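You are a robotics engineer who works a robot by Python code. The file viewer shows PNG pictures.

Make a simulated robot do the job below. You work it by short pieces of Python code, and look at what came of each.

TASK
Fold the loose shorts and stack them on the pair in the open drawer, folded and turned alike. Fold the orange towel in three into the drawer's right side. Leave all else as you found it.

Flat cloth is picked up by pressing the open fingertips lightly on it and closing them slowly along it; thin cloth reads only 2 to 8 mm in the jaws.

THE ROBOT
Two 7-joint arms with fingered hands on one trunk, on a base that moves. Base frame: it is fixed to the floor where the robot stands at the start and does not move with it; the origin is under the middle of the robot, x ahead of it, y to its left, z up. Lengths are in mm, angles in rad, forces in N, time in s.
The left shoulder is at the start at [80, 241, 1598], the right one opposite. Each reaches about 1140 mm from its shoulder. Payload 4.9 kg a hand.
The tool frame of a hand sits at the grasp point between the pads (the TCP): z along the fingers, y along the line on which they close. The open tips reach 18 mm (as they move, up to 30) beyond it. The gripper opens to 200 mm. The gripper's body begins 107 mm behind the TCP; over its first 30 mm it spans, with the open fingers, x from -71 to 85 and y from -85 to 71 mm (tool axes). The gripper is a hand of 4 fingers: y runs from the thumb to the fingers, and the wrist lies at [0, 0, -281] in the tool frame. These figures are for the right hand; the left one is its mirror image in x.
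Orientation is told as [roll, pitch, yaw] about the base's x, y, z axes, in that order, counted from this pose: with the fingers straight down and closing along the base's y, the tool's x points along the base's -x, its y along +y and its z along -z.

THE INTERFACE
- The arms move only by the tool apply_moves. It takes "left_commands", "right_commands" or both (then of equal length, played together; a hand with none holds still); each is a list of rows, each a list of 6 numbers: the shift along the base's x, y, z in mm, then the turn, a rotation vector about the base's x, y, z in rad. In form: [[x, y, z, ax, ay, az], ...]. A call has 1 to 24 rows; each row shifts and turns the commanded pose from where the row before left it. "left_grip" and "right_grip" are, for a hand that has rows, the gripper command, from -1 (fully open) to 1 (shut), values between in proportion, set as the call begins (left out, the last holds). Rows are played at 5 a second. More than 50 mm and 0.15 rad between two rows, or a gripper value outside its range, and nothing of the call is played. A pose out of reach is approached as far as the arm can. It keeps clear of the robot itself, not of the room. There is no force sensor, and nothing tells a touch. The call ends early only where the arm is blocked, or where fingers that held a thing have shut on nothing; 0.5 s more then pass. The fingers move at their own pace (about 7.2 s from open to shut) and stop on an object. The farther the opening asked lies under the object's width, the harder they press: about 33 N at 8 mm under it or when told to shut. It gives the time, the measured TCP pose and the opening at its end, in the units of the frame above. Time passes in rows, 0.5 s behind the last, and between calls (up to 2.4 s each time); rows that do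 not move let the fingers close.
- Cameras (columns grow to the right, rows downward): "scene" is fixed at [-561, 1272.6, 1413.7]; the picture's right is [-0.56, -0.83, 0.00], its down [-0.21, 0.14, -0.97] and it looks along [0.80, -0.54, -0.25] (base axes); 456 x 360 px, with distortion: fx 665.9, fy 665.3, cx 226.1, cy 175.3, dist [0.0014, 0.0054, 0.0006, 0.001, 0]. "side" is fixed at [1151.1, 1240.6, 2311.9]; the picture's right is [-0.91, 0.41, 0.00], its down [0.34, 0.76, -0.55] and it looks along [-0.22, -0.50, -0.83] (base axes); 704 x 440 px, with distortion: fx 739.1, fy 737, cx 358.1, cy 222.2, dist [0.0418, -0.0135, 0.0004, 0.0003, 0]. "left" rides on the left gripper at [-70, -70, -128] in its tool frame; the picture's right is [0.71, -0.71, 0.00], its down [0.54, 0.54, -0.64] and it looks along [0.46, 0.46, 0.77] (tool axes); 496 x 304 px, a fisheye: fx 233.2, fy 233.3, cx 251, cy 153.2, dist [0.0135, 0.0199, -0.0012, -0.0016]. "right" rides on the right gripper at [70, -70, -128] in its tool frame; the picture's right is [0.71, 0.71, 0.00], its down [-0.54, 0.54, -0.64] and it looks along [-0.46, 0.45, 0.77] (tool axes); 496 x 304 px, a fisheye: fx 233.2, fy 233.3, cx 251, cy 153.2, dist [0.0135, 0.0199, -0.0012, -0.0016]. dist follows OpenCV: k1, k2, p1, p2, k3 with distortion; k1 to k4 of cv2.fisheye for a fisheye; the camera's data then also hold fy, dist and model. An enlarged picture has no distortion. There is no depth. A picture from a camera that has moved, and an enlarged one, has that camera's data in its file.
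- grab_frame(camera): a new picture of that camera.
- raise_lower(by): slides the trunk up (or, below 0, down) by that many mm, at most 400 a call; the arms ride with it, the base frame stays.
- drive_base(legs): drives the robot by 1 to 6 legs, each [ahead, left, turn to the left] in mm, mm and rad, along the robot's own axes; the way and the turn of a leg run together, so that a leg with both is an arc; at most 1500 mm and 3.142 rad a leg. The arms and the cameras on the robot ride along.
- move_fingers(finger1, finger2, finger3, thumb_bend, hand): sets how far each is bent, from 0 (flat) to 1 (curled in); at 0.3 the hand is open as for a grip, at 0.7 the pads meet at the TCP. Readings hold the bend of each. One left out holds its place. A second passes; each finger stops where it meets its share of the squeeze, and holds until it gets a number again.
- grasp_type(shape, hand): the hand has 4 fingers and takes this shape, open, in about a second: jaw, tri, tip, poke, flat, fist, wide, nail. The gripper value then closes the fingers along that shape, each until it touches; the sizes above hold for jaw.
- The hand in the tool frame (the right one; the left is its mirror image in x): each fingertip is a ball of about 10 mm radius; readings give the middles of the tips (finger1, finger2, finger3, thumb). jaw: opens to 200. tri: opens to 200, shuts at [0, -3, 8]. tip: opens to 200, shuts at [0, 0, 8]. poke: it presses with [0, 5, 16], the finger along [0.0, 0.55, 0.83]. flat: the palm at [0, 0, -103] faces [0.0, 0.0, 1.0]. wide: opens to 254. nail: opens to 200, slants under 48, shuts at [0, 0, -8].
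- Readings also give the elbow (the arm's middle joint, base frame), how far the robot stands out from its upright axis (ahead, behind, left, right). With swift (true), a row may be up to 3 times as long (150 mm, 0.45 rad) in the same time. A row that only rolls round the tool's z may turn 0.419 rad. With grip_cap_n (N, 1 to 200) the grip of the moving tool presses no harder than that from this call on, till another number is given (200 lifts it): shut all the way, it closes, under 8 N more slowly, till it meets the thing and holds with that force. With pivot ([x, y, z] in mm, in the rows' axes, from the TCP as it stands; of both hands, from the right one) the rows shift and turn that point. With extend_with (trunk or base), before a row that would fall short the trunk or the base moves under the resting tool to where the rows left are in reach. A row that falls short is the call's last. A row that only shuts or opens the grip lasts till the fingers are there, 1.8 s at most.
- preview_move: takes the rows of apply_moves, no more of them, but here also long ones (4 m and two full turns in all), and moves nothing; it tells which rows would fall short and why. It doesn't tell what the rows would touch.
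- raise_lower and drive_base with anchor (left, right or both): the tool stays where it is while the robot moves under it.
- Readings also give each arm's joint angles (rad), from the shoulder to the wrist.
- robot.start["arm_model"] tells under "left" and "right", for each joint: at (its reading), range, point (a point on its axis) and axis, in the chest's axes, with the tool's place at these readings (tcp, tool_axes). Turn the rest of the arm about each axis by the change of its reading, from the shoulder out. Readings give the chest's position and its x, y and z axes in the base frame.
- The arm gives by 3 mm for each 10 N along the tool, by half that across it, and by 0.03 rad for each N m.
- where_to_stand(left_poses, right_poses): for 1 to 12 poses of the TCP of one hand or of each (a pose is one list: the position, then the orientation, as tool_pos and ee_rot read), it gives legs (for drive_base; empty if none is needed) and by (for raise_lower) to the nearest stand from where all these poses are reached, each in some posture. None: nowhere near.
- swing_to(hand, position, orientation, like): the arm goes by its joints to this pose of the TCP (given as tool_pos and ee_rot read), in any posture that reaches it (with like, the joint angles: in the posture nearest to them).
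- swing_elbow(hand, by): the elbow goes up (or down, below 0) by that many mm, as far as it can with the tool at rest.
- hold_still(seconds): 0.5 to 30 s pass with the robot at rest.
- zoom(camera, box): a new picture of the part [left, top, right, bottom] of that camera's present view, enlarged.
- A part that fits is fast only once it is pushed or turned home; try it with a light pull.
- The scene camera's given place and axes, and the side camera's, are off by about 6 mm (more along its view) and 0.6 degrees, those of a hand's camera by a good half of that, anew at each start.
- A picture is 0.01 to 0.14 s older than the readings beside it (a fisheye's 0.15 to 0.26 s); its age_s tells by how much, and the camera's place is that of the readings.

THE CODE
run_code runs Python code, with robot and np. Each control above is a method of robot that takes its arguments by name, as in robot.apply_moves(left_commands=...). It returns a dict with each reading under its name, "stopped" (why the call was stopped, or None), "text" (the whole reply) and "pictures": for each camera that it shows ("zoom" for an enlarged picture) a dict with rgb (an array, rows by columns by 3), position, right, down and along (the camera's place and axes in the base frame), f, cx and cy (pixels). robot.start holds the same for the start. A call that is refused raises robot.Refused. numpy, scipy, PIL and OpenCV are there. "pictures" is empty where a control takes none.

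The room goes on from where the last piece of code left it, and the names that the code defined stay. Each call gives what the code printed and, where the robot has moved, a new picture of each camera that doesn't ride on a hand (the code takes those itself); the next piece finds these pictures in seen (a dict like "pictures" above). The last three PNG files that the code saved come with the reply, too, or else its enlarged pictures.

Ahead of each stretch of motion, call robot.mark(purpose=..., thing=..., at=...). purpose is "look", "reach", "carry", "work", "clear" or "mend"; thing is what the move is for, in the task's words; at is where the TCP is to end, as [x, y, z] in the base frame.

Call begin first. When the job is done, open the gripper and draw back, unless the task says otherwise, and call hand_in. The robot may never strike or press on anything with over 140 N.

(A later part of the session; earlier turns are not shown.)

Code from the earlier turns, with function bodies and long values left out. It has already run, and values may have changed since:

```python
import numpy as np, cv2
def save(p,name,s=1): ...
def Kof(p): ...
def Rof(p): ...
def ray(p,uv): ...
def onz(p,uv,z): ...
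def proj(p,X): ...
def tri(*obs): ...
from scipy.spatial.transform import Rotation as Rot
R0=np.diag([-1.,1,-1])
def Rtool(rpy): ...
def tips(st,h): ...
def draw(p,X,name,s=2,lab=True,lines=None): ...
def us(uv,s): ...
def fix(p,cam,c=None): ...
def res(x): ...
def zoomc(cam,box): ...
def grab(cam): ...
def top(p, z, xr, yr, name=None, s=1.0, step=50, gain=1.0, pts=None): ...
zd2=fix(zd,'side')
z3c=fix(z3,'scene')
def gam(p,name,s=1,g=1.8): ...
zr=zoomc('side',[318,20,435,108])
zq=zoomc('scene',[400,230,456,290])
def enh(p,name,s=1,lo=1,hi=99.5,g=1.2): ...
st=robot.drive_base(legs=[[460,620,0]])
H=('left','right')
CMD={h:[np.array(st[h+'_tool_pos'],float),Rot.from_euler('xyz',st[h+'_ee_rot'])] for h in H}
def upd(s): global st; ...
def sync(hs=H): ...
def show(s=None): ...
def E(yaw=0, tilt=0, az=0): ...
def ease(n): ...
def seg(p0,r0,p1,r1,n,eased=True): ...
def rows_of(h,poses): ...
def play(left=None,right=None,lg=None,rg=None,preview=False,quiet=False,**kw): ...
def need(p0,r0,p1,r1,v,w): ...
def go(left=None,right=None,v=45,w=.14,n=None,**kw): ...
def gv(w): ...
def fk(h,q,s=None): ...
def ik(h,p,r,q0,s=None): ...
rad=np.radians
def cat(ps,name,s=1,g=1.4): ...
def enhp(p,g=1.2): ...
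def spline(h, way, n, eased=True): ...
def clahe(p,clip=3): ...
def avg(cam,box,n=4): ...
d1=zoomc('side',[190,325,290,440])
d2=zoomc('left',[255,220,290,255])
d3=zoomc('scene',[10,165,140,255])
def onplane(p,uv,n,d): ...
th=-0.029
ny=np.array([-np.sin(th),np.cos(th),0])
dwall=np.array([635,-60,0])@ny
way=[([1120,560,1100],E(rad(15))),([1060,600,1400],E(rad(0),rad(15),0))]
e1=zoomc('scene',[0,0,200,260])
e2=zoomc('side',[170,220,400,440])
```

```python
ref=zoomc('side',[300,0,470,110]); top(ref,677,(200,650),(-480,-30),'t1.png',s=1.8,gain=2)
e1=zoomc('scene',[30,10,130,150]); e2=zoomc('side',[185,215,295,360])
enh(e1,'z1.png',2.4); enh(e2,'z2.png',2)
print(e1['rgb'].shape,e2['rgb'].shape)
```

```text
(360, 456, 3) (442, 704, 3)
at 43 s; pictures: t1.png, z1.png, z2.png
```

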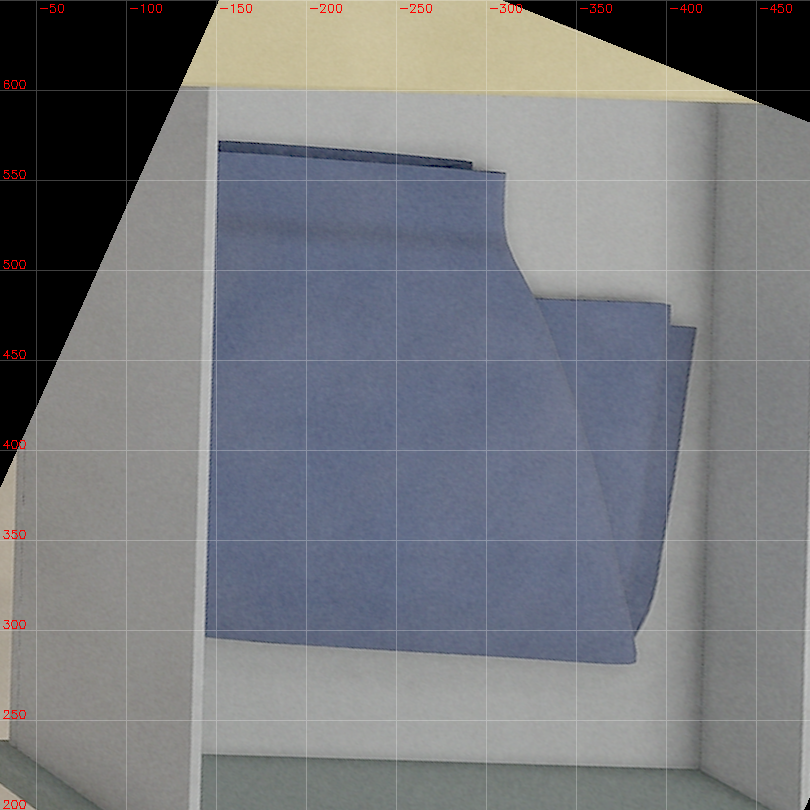

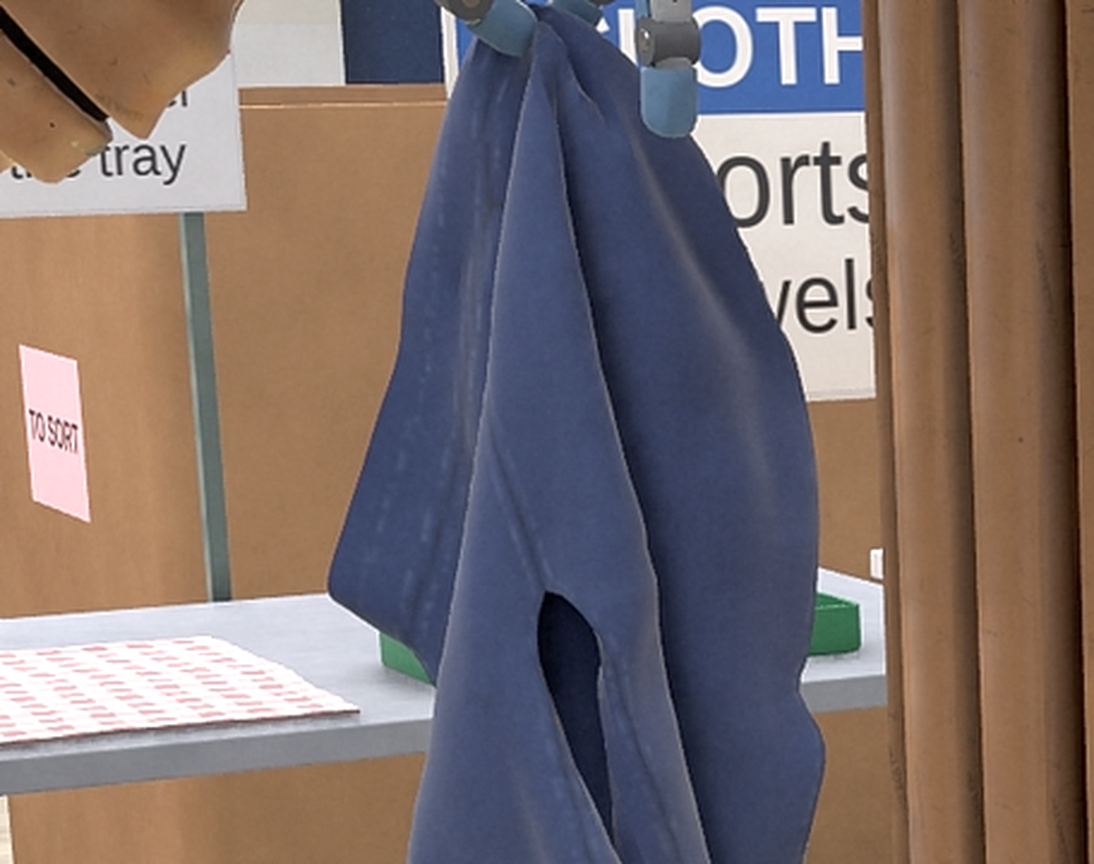

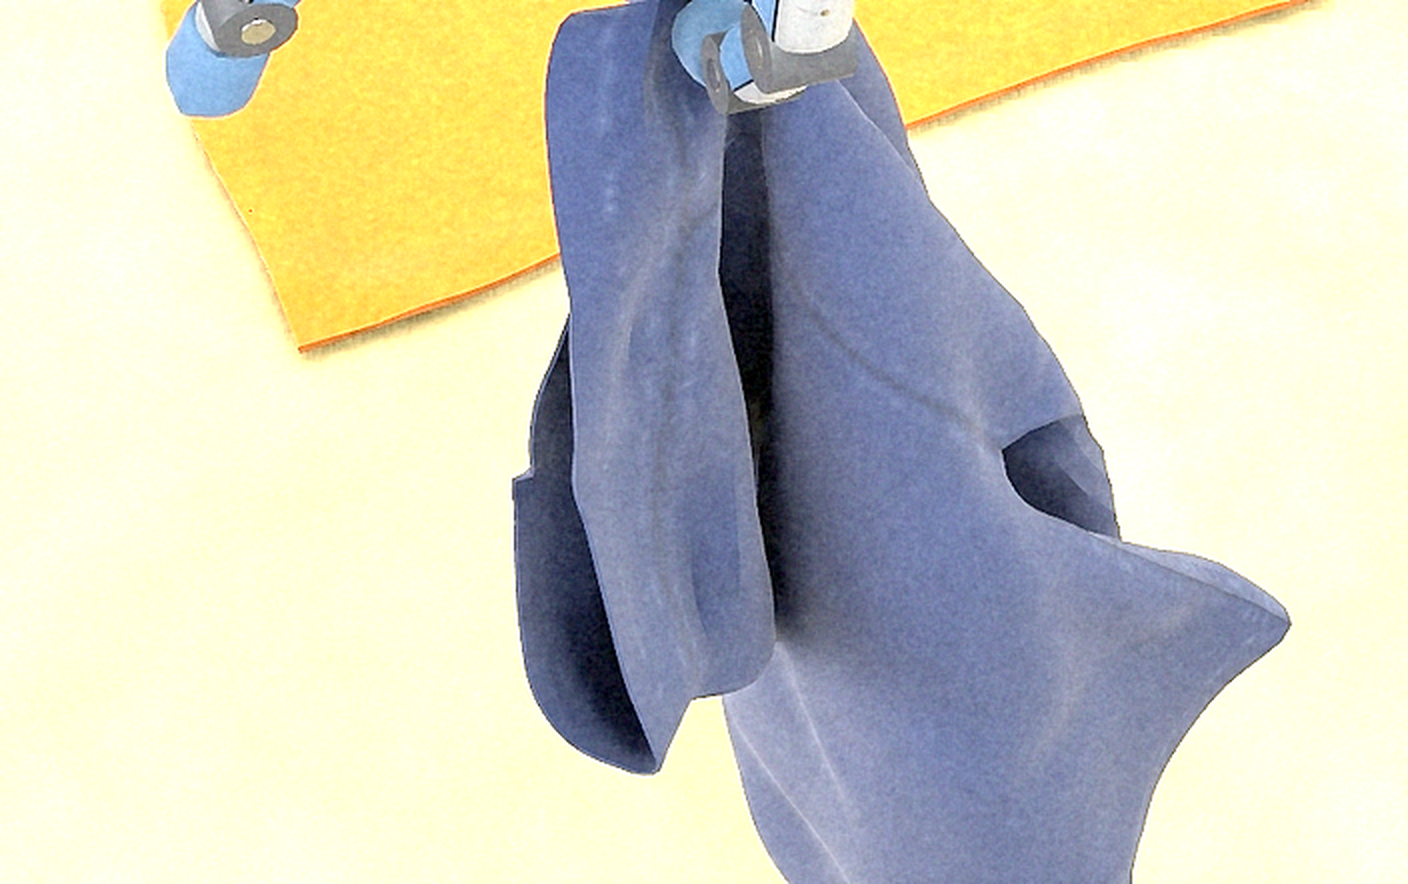

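```python
print('bottom',tri((e1,us((329,590),2.4)),(e2,us((655,771),2))))
print('kink',tri((e1,us((401,340),2.4)),(e2,us((575,485),2))))
print('crotch',tri((e1,us((548,592),2.4)),(e2,us((1003,450),2))))
print('seam',tri((e1,us((412,648),2.4)),(e2,us((692,700),2))))
print('tips',tips(st,'right').round())
e3=zoomc('scene',[30,130,130,235]); enh(e3,'z1.png',2)
e4=zoomc('side',[240,290,360,410]); enh(e4,'z2.png',1.4)
pr=grab('right'); pl=grab('left'); cat([pl,pr],'c.png',1.4)
```

```text
bottom (array([1129.1,  684. , 1159.1]), [0.1, 0.1])
kink (array([1123.6,  648.2, 1262.4]), [0.1, 0.1])
crotch (array([1005.9,  635.9, 1169.8]), [0.6, 0.6])
seam (array([1111.9,  655.5, 1134.3]), [0.3, 0.3])
tips [[ 950.  600. 1365.]
 [1058.  618. 1397.]
 [1172.  599. 1425.]
 [1060.  598. 1395.]]
at 46 s; pictures: z1.png, z2.png, c.png
```

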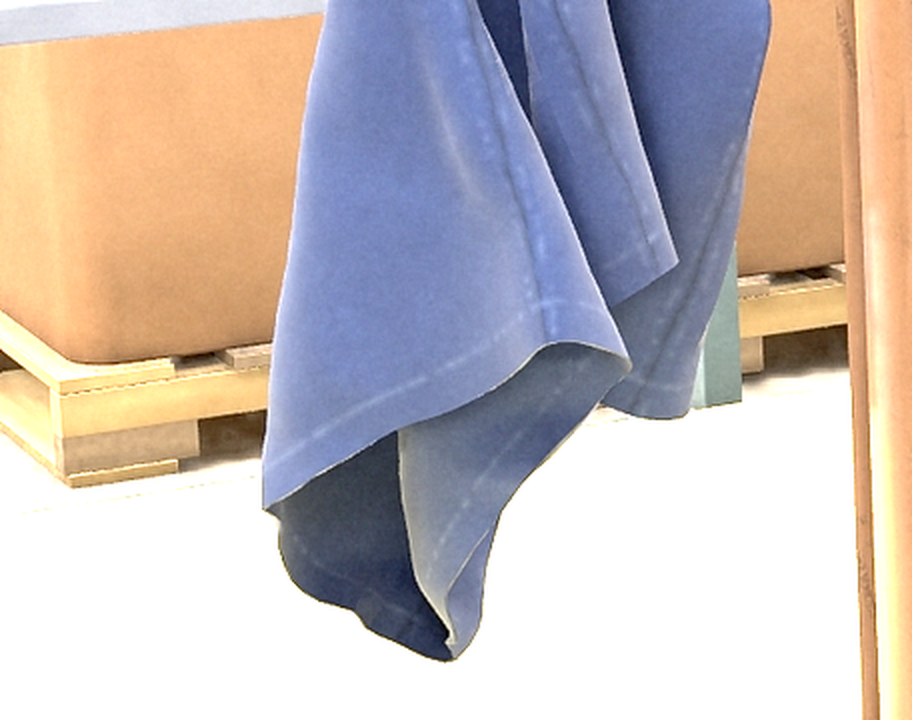

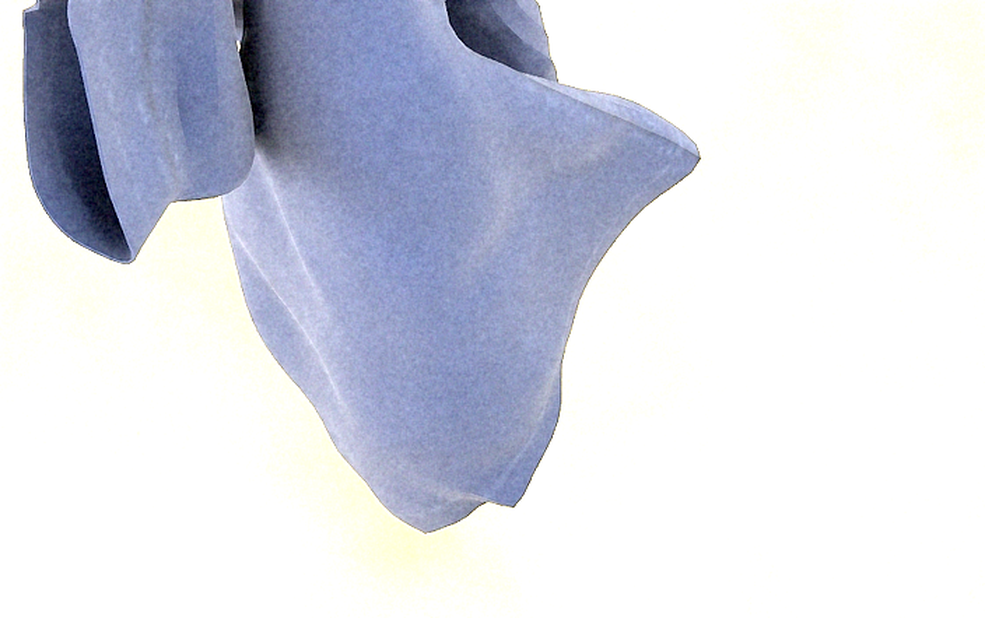

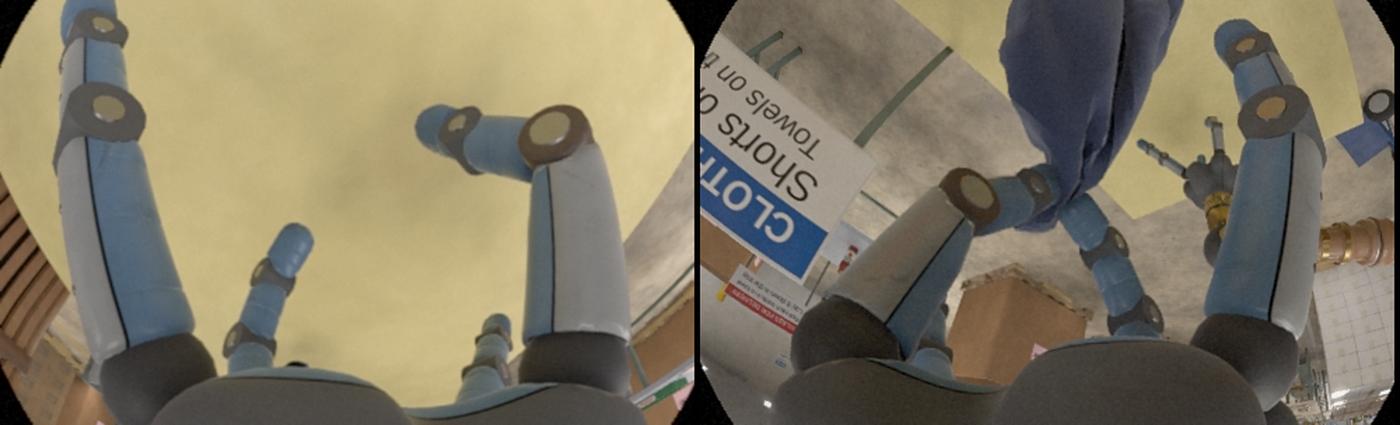

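```python
f1=zoomc('right',[195,0,345,175]); f2=zoomc('side',[205,190,285,270])
cat([clahe(f1),clahe(f2)],'c.png',1.3,1)
def frame(z,y):
    z=np.array(z,float); z/=np.linalg.norm(z); y=np.array(y,float); y-=z*(y@z); y/=np.linalg.norm(y)
    return Rot.from_matrix(np.c_[np.cross(y,z),y,z]@R0)
zap=np.array([-0.40,-0.88,-0.2]); zap/=np.linalg.norm(zap)
G=np.array([1125,668,1165.])
for sg in (1,-1):
    r=frame(zap,sg*np.array([-0.9,0.42,0]))
    q,e=ik('left',G,r,np.array(st['left_joint angles'])+[0,0,0,0,0,0,0 if sg>0 else 2.5]); print(sg,q.round(2),round(e,3),fk('left',q)[2][3].round())
    p0,r0_=CMD['left']; play(left=seg(p0,r0_,G-110*zap,r,20),preview=True)
```

```text
1 [ 0.48  0.71 -0.7   1.21  1.85 -1.85 -2.99] 0.001 [ 830.  975. 1177.]
left hand would fall short: row 19, 20 (row 19: joint 6, 7 at its end (1 is at the shoulder); short by 9.0 mm and 0.052 rad; another posture of the arm reaches the last pose; with extend_with the robot looks for a place from which the rows are in reach)
left fingertips at the last pose, as now bent (base frame): [[1187.0, 803.0, 1048.0], [1122.0, 779.0, 1186.0], [1163.0, 751.0, 1334.0], [1212.0, 738.0, 1186.0]]
-1 [ 0.62  0.81 -1.01  1.21  2.05 -1.71  0.09] 0.0 [ 837. 1021. 1205.]
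every row is in reach
left fingertips at the last pose, as now bent (base frame): [[1162.0, 750.0, 1332.0], [1211.0, 738.0, 1186.0], [1188.0, 805.0, 1046.0], [1121.0, 779.0, 1186.0]]
at 49 s; pictures: scene, side, c.png
```

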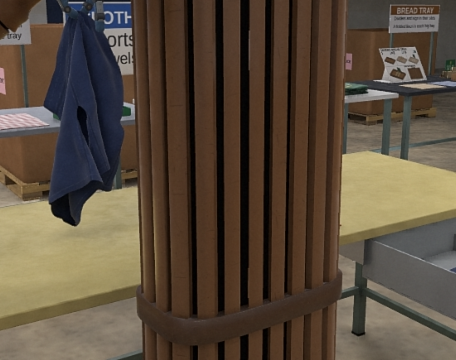

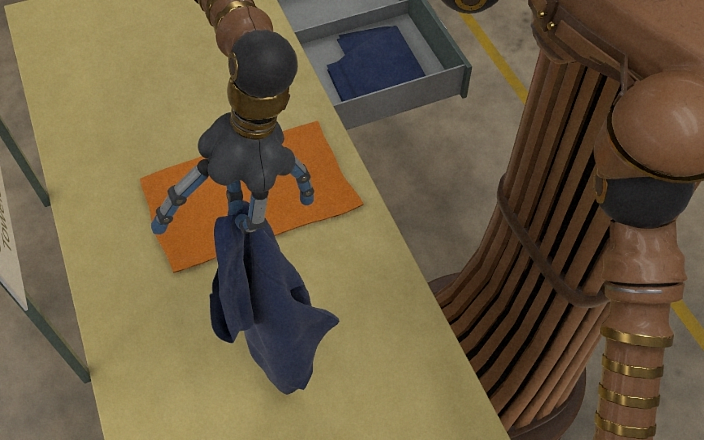

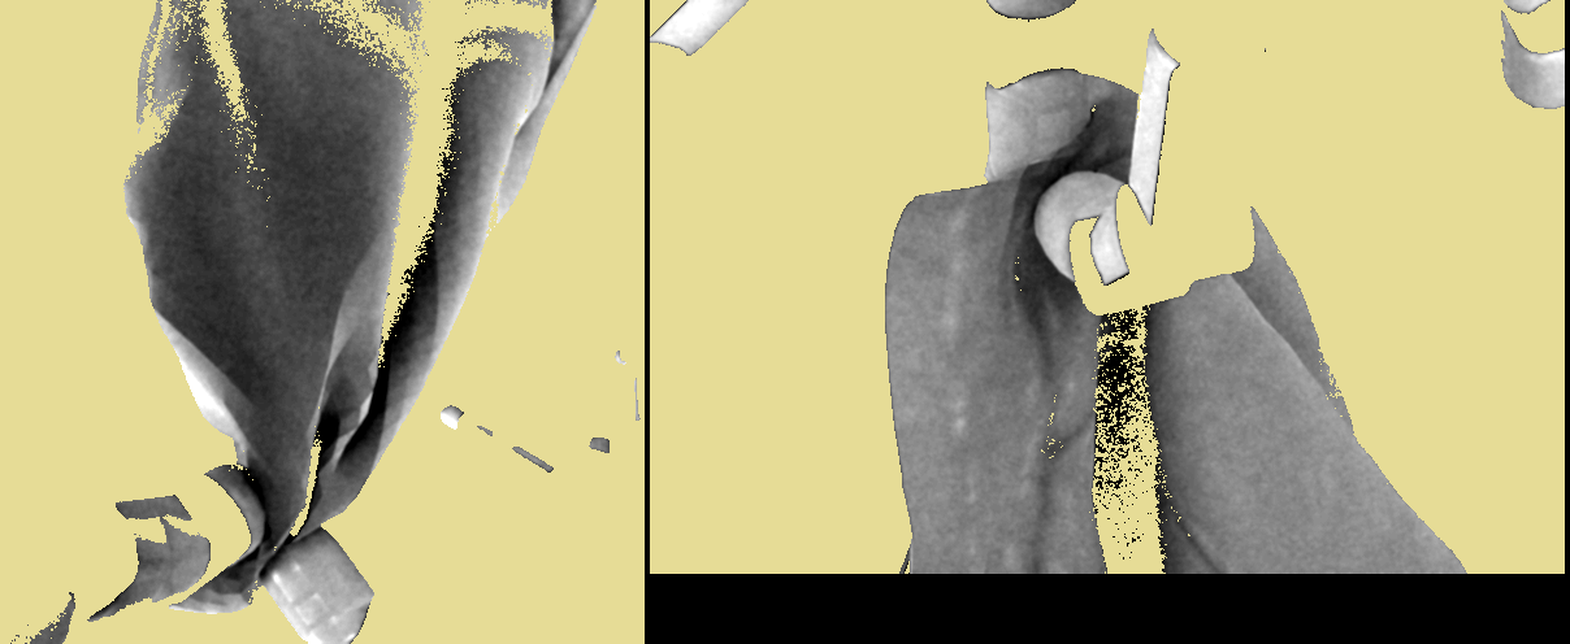

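```python
robot.mark(purpose='reach',thing='loose shorts, left waist corner',at=[1125,668,1165])
rL=frame(zap,-np.array([-0.9,0.42,0]))
p0,r0_=CMD['left']; print((rL*r0_.inv()).magnitude())
N=int(np.ceil((rL*r0_.inv()).magnitude()/0.14))+1
ps=seg(p0,r0_,G-110*zap,rL,N); t=ease(N)
ps=[(p+np.array([0,40,50])*np.sin(np.pi*a),r) for (p,r),a in zip(ps,t)]
play(left=ps)
pl=grab('left'); gam(pl,'l.png',2,1.5)
```

```text
2.139397667462716
t 52.6 stopped None base [456.8, 614.4, 0.001] trunk [-515.0, 325.0]
  left [1170.4, 765.9, 1187.1] [0.004, -1.368, -2.002] w 79.2 cmd [1169.6  766.1 1187.3] elb [873.0, 1085.0, 1308.0] q [0.709, 1.115, -1.379, 0.99, 2.436, -1.712, -0.138]
  right [1059.2, 600.0, 1400.7] [0.0, -0.263, -0.002] w 11.1 cmd [1060.  600. 1400.] elb [938.0, 192.0, 1600.0] q [0.511, 1.775, -1.292, 2.03, 1.609, -1.716, -0.038]
at 53 s; pictures: scene, side, l.png
```

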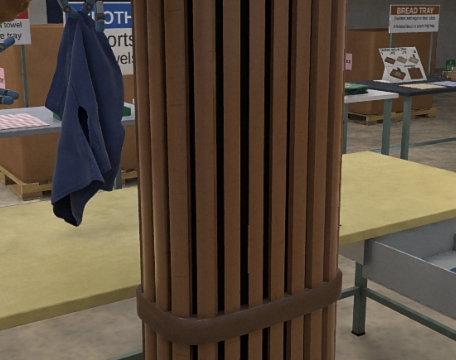

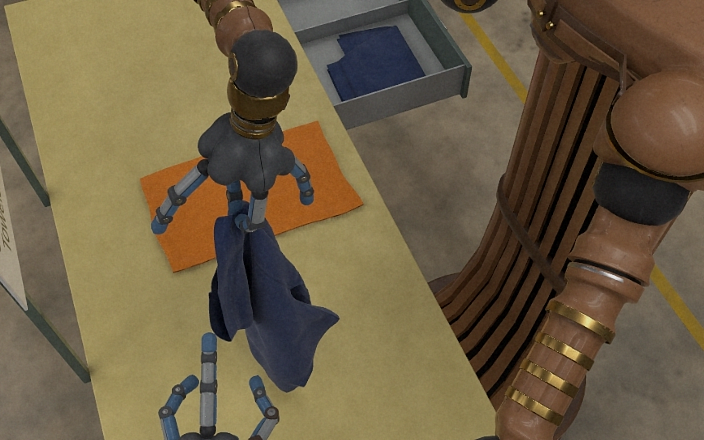

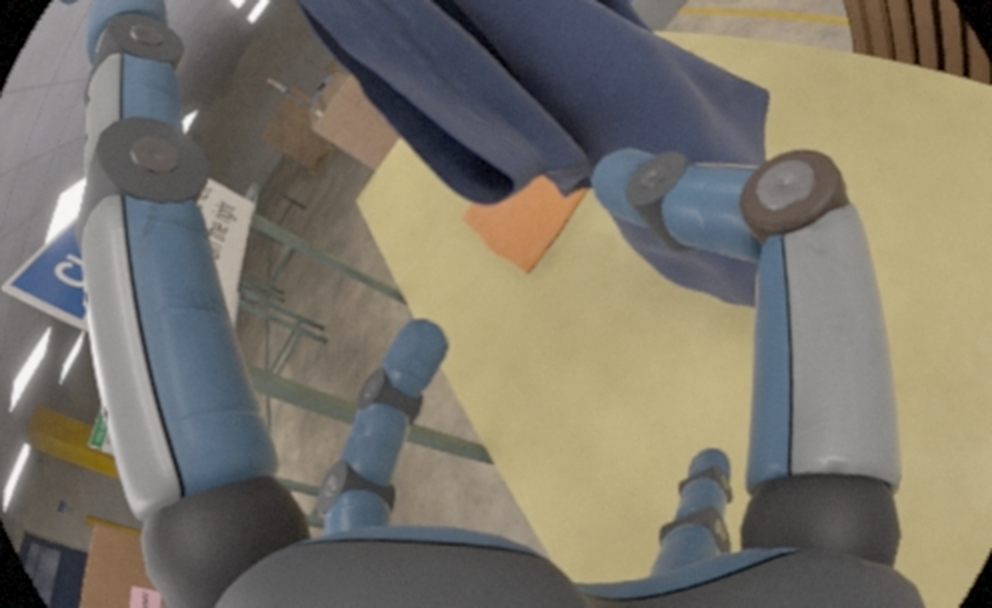

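```python
g1=zoomc('left',[175,5,305,125]); g2=zoomc('side',[195,275,270,355]); g3=zoomc('scene',[40,70,100,130])
enh(g1,'z1.png',2,hi=99); 
cat([enhp(g2),enhp(g3)],'c.png',1.35,1)
```

```text
at 53 s; pictures: z1.png, c.png
```

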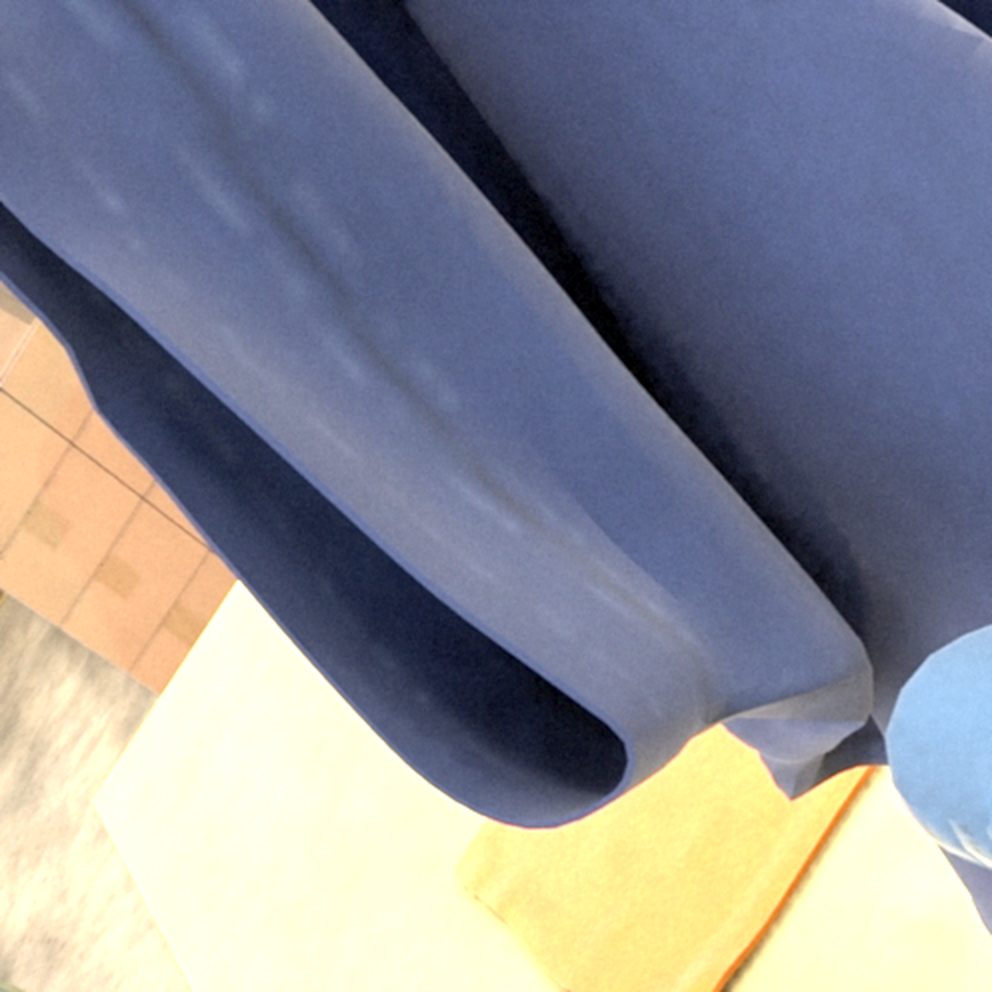

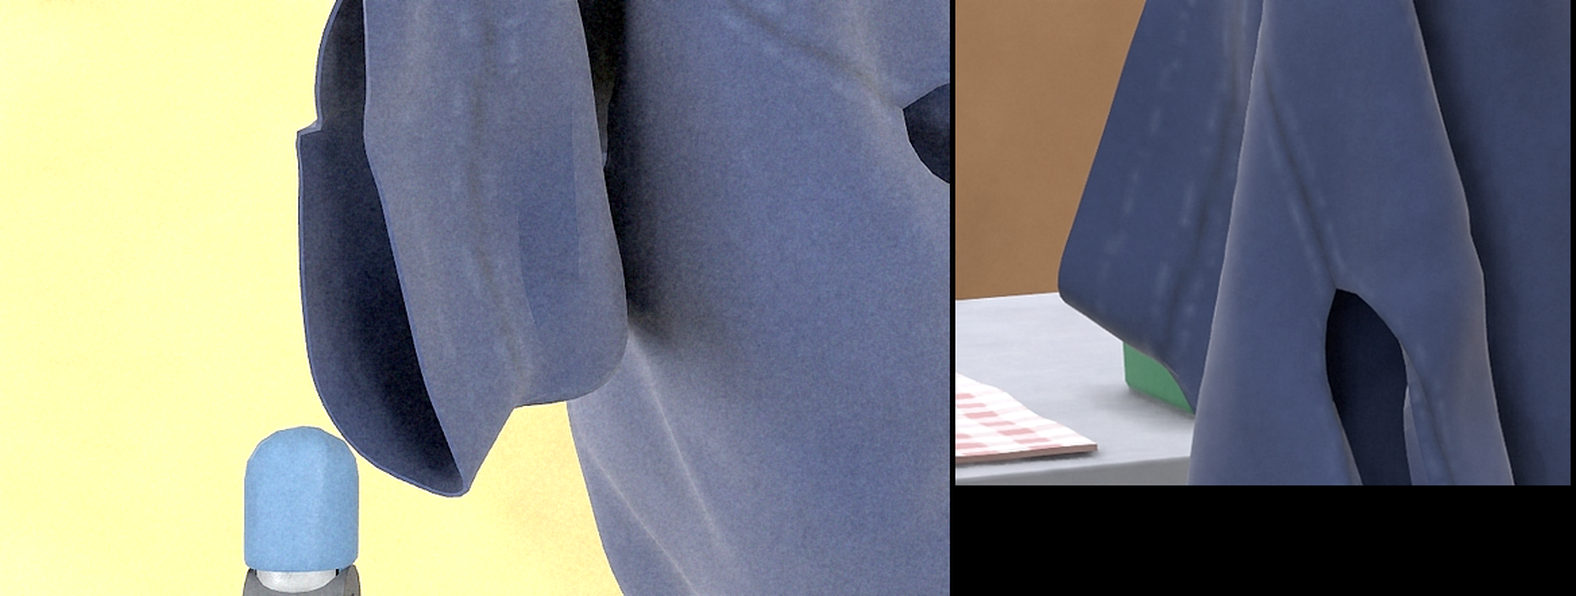

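```python
def dens(pts,n=30):
    pts=np.array(pts,float); return np.concatenate([np.linspace(pts[i],pts[i+1],n,endpoint=False) for i in range(len(pts)-1)])
def match(pa,A,pb,B):
    B=dens(B); db=ray(pb,B); out=[]
    for a in A:
        da=ray(pa,a)[0]; n=np.cross(da,db); n/=np.linalg.norm(n,axis=1,keepdims=True)
        e=np.abs(n@(pa['position']-pb['position'])); i=e.argmin(); out.append(tri((pa,a),(pb,B[i])))
    return out
A=us([(365,150),(400,290),(430,400),(455,460)],1.35)
B=us([(0,203),(150,330),(300,470),(400,565),(520,655),(600,712),(625,740),(630,770)],2)
for o in match(g2,A,g1,B): print('front',o)
A=us([(298,135),(303,290),(318,390),(360,450),(420,485)],1.35)
B=us([(0,280),(70,350),(97,410),(240,580),(340,700),(430,780),(500,822),(560,825),(610,800),(630,770)],2)
for o in match(g2,A,g1,B): print('back',o)
print('corner',tri((g2,us((465,490),1.35)),(g3,us((1060-955,288),1.35))))
print('band end',tri((g2,us((514,407),1.35)),(g1,us((720,720),2))))
```

```text
front (array([1125.3,  651.1, 1267. ]), [0.3, 0.3])
front (array([1129.2,  686.8, 1269.1]), [0.2, 0.2])
front (array([1131.7,  709.8, 1262.1]), [0.0, 0.0])
front (array([1129.4,  671.8, 1154.6]), [0.0, 0.0])
back (array([1137.2,  625.4, 1238.6]), [0.0, 0.0])
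back (array([1147.9,  641. , 1200. ]), [0.0, 0.0])
back (array([1152.4,  652.5, 1174.5]), [0.0, 0.0])
back (array([1148.4,  660.7, 1155.1]), [0.0, 0.0])
back (array([1139.7,  727.4, 1262.3]), [0.0, 0.0])
corner (array([1129.9,  682.2, 1159. ]), [0.3, 0.3])
band end (array([1112.3,  652.9, 1131.2]), [0.4, 0.4])
at 53 s; pictures: none, as the robot has not moved
```

```python
G=np.array([1130,647,1153.])
play(left=spline('left',[(G-55*zap,rL),(G,rL)],7),lg=gv(64))
g1=zoomc('left',[160,50,340,230]); g2=zoomc('side',[185,265,280,365])
cat([enhp(g1),enhp(g2)],'c.png',1.3,1)
```

```text
t 54.5 stopped None base [456.8, 614.4, 0.001] trunk [-515.0, 325.0]
  left [1130.4, 646.3, 1153.1] [0.007, -1.367, -2.005] w 64.3 cmd [1130.  647. 1153.] elb [862.0, 1063.0, 1267.0] q [0.684, 1.016, -1.428, 1.206, 2.374, -1.482, -0.065]
  right [1059.2, 599.5, 1400.7] [0.0, -0.263, -0.002] w 11.1 cmd [1060.  600. 1400.] elb [938.0, 192.0, 1600.0] q [0.511, 1.775, -1.293, 2.03, 1.609, -1.716, -0.038]
at 55 s; pictures: scene, side, c.png
```

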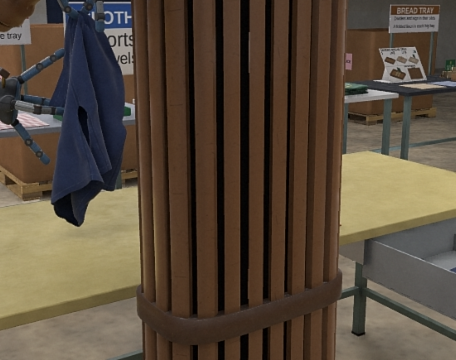

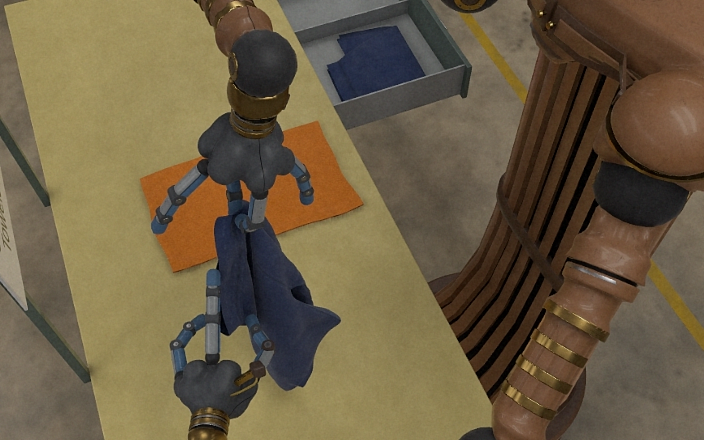

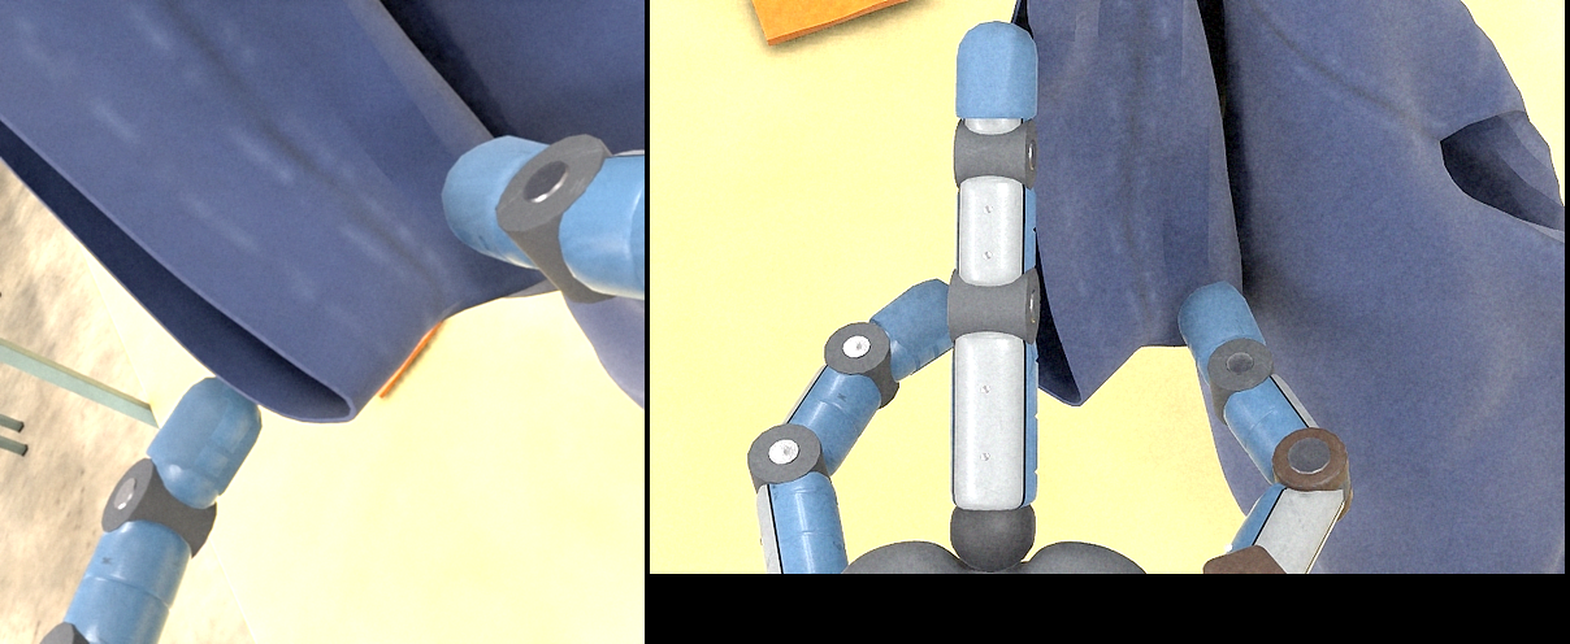

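```python
play(left=[tuple(CMD['left'])]*4,lg=1)
print(st['left_fingertips'])
g1=zoomc('left',[160,50,340,230]); g2=zoomc('side',[185,265,280,365])
cat([enhp(g1),enhp(g2)],'c.png',1.1,1)
print(np.linalg.norm(tips(st,'left')[[1,3]].mean(0)-tips(st,'right')[[1,3]].mean(0)))
```

```text
t 61.3 stopped None base [456.8, 614.4, 0.001] trunk [-515.0, 325.0]
  left [1130.4, 646.4, 1153.3] [0.009, -1.367, -2.009] w 0.0 cmd [1130.  647. 1153.] elb [862.0, 1063.0, 1267.0] q [0.684, 1.016, -1.428, 1.206, 2.374, -1.482, -0.065]
  right [1059.1, 599.5, 1400.8] [0.0, -0.263, -0.002] w 11.1 cmd [1060.  600. 1400.] elb [938.0, 192.0, 1600.0] q [0.511, 1.775, -1.293, 2.03, 1.609, -1.716, -0.038]
[[-119.2, 0.1, 5.0], [0.2, 13.8, 10.9], [118.8, 0.0, 5.5], [0.6, -3.8, 10.4]]
256.20236904038245
at 61 s; pictures: scene, side, c.png
```

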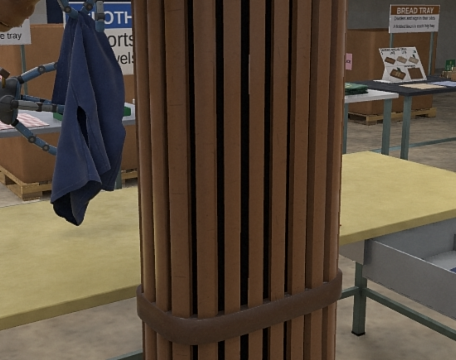

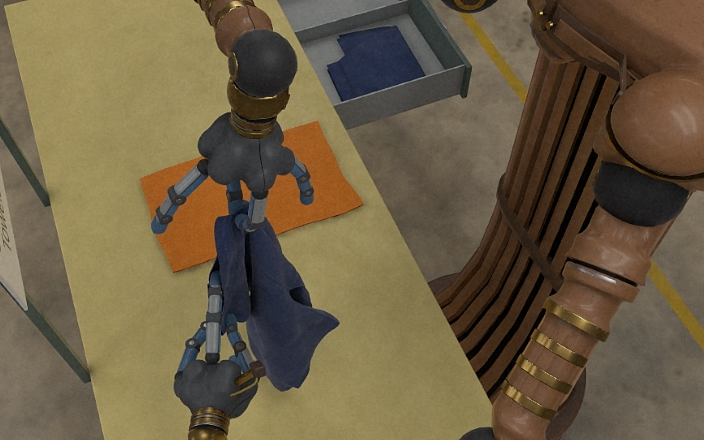

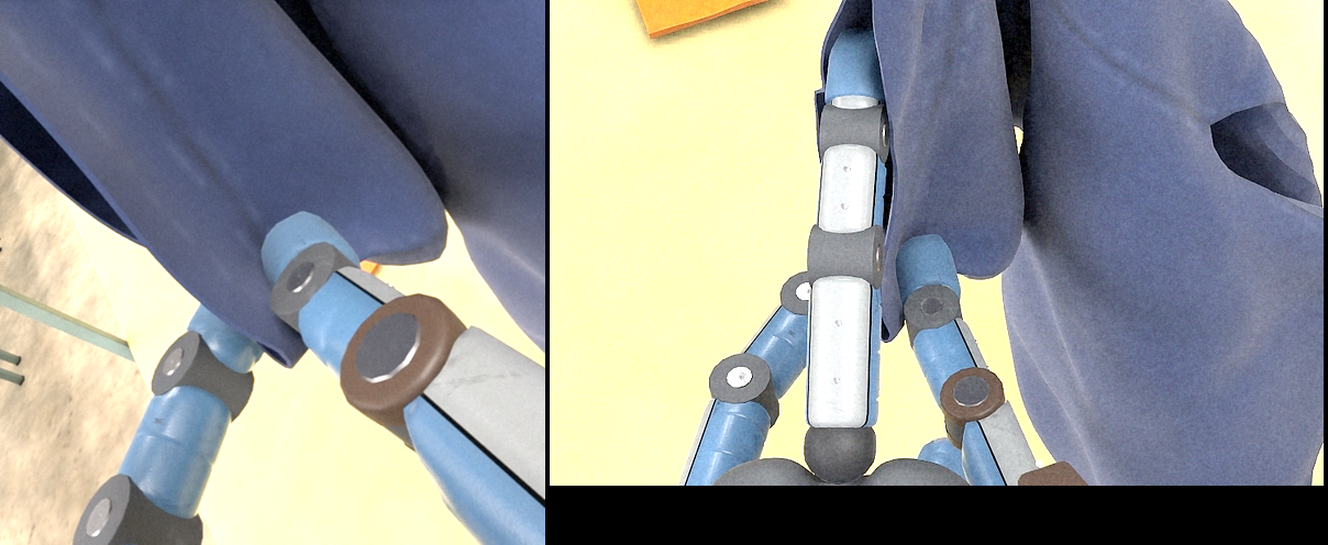

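```python
OFF={h:np.array(st[h+'_fingertips'])[[1,3]].mean(0) for h in H}; print(OFF)
def pinch(h,pose=None):
    p,r=pose or CMD[h]; return p+r.as_matrix()@R0@OFF[h]
def tcp(h,P,r): return (np.array(P,float)-r.as_matrix()@R0@OFF[h],r)
def slerp(r0,r1,a): return Rot.from_rotvec((r1*r0.inv()).as_rotvec()*a)*r0
PR0,PL0=pinch('right'),pinch('left'); d0=PL0-PR0; D=np.linalg.norm(d0)
rR1=E(rad(70),rad(25),rad(90)); rL1=E(rad(270),rad(20),rad(-90))
PR1=np.array([1150,480,1370.]); u1=np.array([0,1.,0])
ax=np.cross(d0/D,u1); ang=np.arccos(d0@u1/D); ax/=np.linalg.norm(ax)
N=16; Lp=[];Rp=[]
for a in ease(N):
    PR=PR0+(PR1-PR0)*a; PL=PR+Rot.from_rotvec(ax*ang*a).apply(d0)
    Rp.append(tcp('right',PR,slerp(CMD['right'][1],rR1,a))); Lp.append(tcp('left',PL,slerp(CMD['left'][1],rL1,a)))
print(np.abs(rows_of('left',Lp)).max(0),np.abs(rows_of('right',Rp)).max(0))
def tipsat(h,pose): return pose[0]+np.array(st[h+'_fingertips'])@(pose[1].as_matrix()@R0).T
print([round(np.linalg.norm(tipsat('left',l)[:,None]-tipsat('right',r)[None],axis=2).min()) for l,r in zip(Lp,Rp)])
play(left=Lp,right=Rp,preview=True)
```

```text
{'left': array([ 0.4 ,  5.  , 10.65]), 'right': array([1.35, 8.1 , 5.35])}
[4.25183454e+00 1.56061794e+01 2.23907456e+01 6.68045118e-02
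 1.43604911e-02 2.60214724e-02] [6.65320795e+00 8.57158706e+00 1.75004409e+00 1.46354830e-02
 2.66465788e-03 8.24259719e-02]
[139, 138, 137, 137, 136, 136, 137, 137, 130, 121, 111, 102, 92, 83, 75, 71]
every row is in reach
left fingertips at the last pose, as now bent (base frame): [[1146.0, 628.0, 1414.0], [1159.0, 735.0, 1370.0], [1145.0, 844.0, 1335.0], [1141.0, 735.0, 1371.0]]
right fingertips at the last pose, as now bent (base frame): [[1117.0, 381.0, 1324.0], [1139.0, 482.0, 1373.0], [1196.0, 577.0, 1416.0], [1158.0, 478.0, 1368.0]]
at 64 s; pictures: scene, side
```

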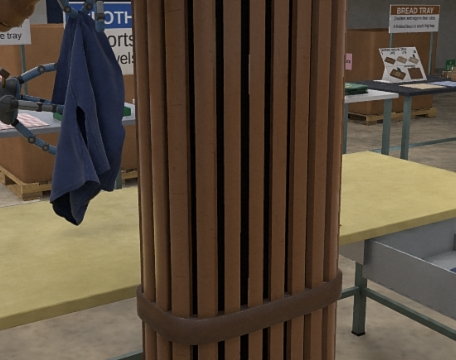

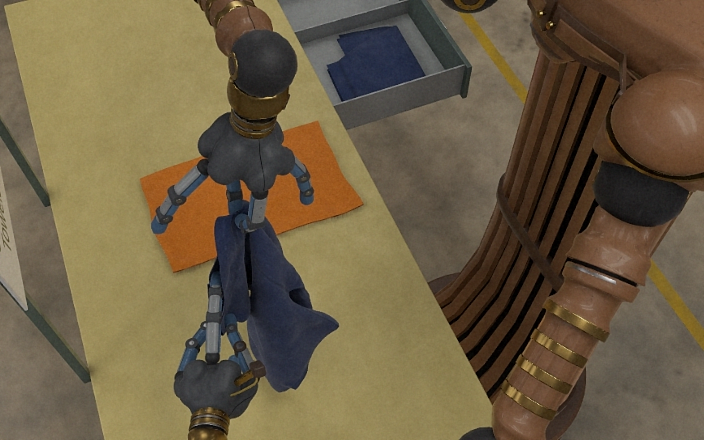

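```python
robot.mark(purpose='work',thing='loose shorts: open out by the waist',at=[1150,736,1370])
play(left=Lp,right=Rp)
e1=zoomc('scene',[0,0,200,230]); e2=zoomc('side',[130,150,400,440])
cat([enhp(e1),enhp(e2)],'c.png',1.35,1)
pr=grab('right'); pl=grab('left'); cat([pl,pr],'c2.png',1.4)
```

```text
t 68.3 stopped None base [456.8, 614.4, 0.001] trunk [-515.0, 325.0]
  left [1145.9, 737.8, 1380.2] [-0.002, -0.351, -1.571] w 0.0 cmd [1145.   738.7 1380.1] elb [860.0, 1142.0, 1617.9] q [0.829, 1.836, -1.477, 1.744, 2.058, -1.332, 0.913]
  right [1156.8, 474.4, 1375.1] [0.159, -0.408, 1.18] w 10.9 cmd [1158.1  476.4 1374.2] elb [884.0, 84.9, 1462.0] q [0.775, 1.456, -1.148, 1.723, 1.77, -1.644, -1.81]
at 69 s; pictures: scene, side, c.png, c2.png
```

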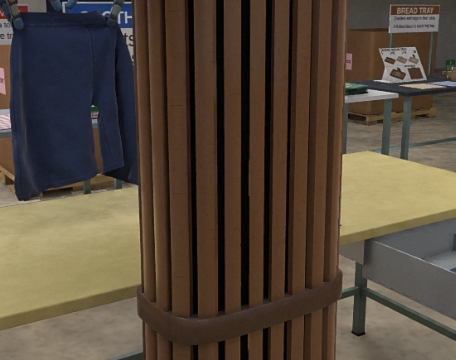

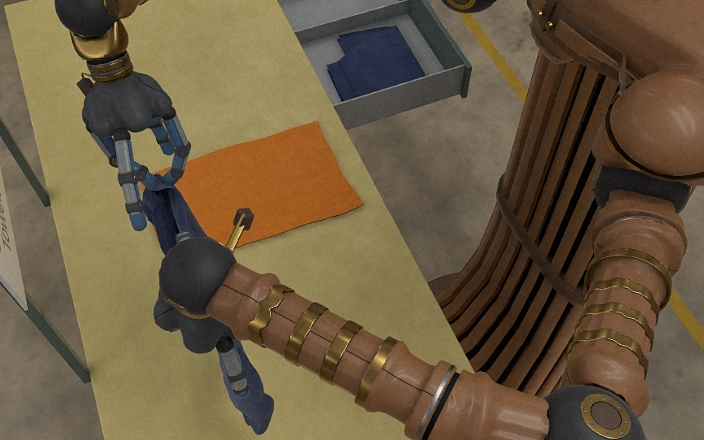

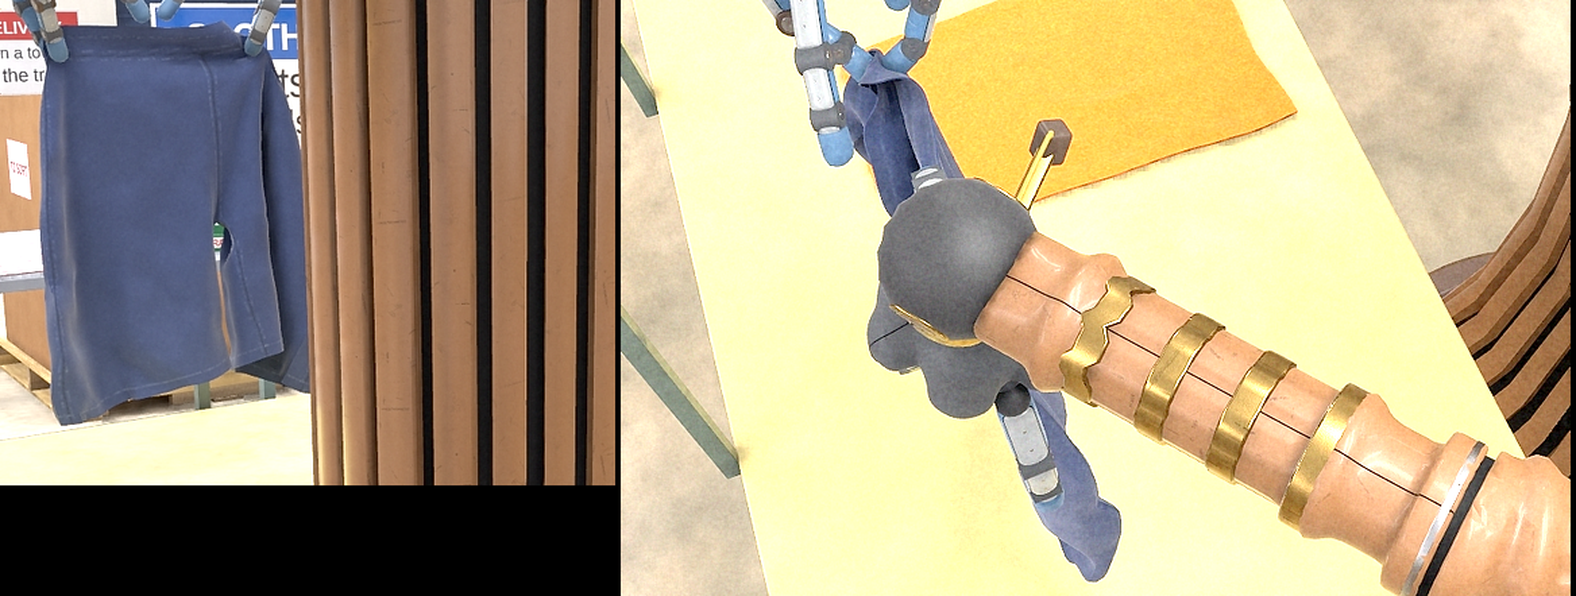

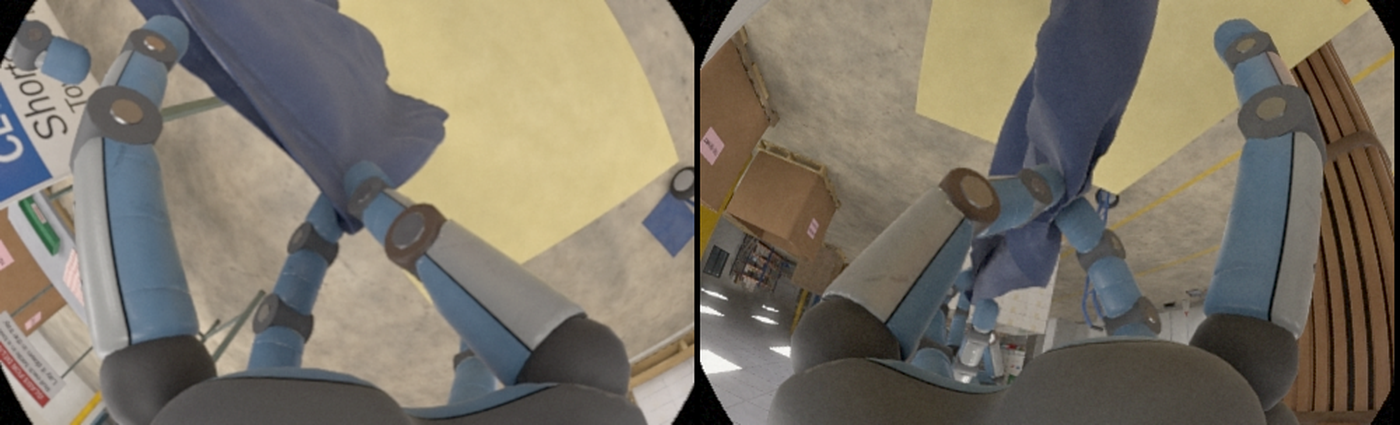

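```python
e1=zoomc('scene',[0,0,145,115]); e2=zoomc('scene',[0,100,145,215]); 
cat([enhp(e1),enhp(e2)],'c.png',1.7,1)
e3=zoomc('side',[125,160,215,250]); f1=zoomc('right',[170,0,330,230])
cat([enhp(e3),enhp(f1)],'c2.png',1.3,1)
for nm,p,u in [('CF top',e1,(560,100))]: pass
```

```text
at 72 s; pictures: c.png, c2.png
```

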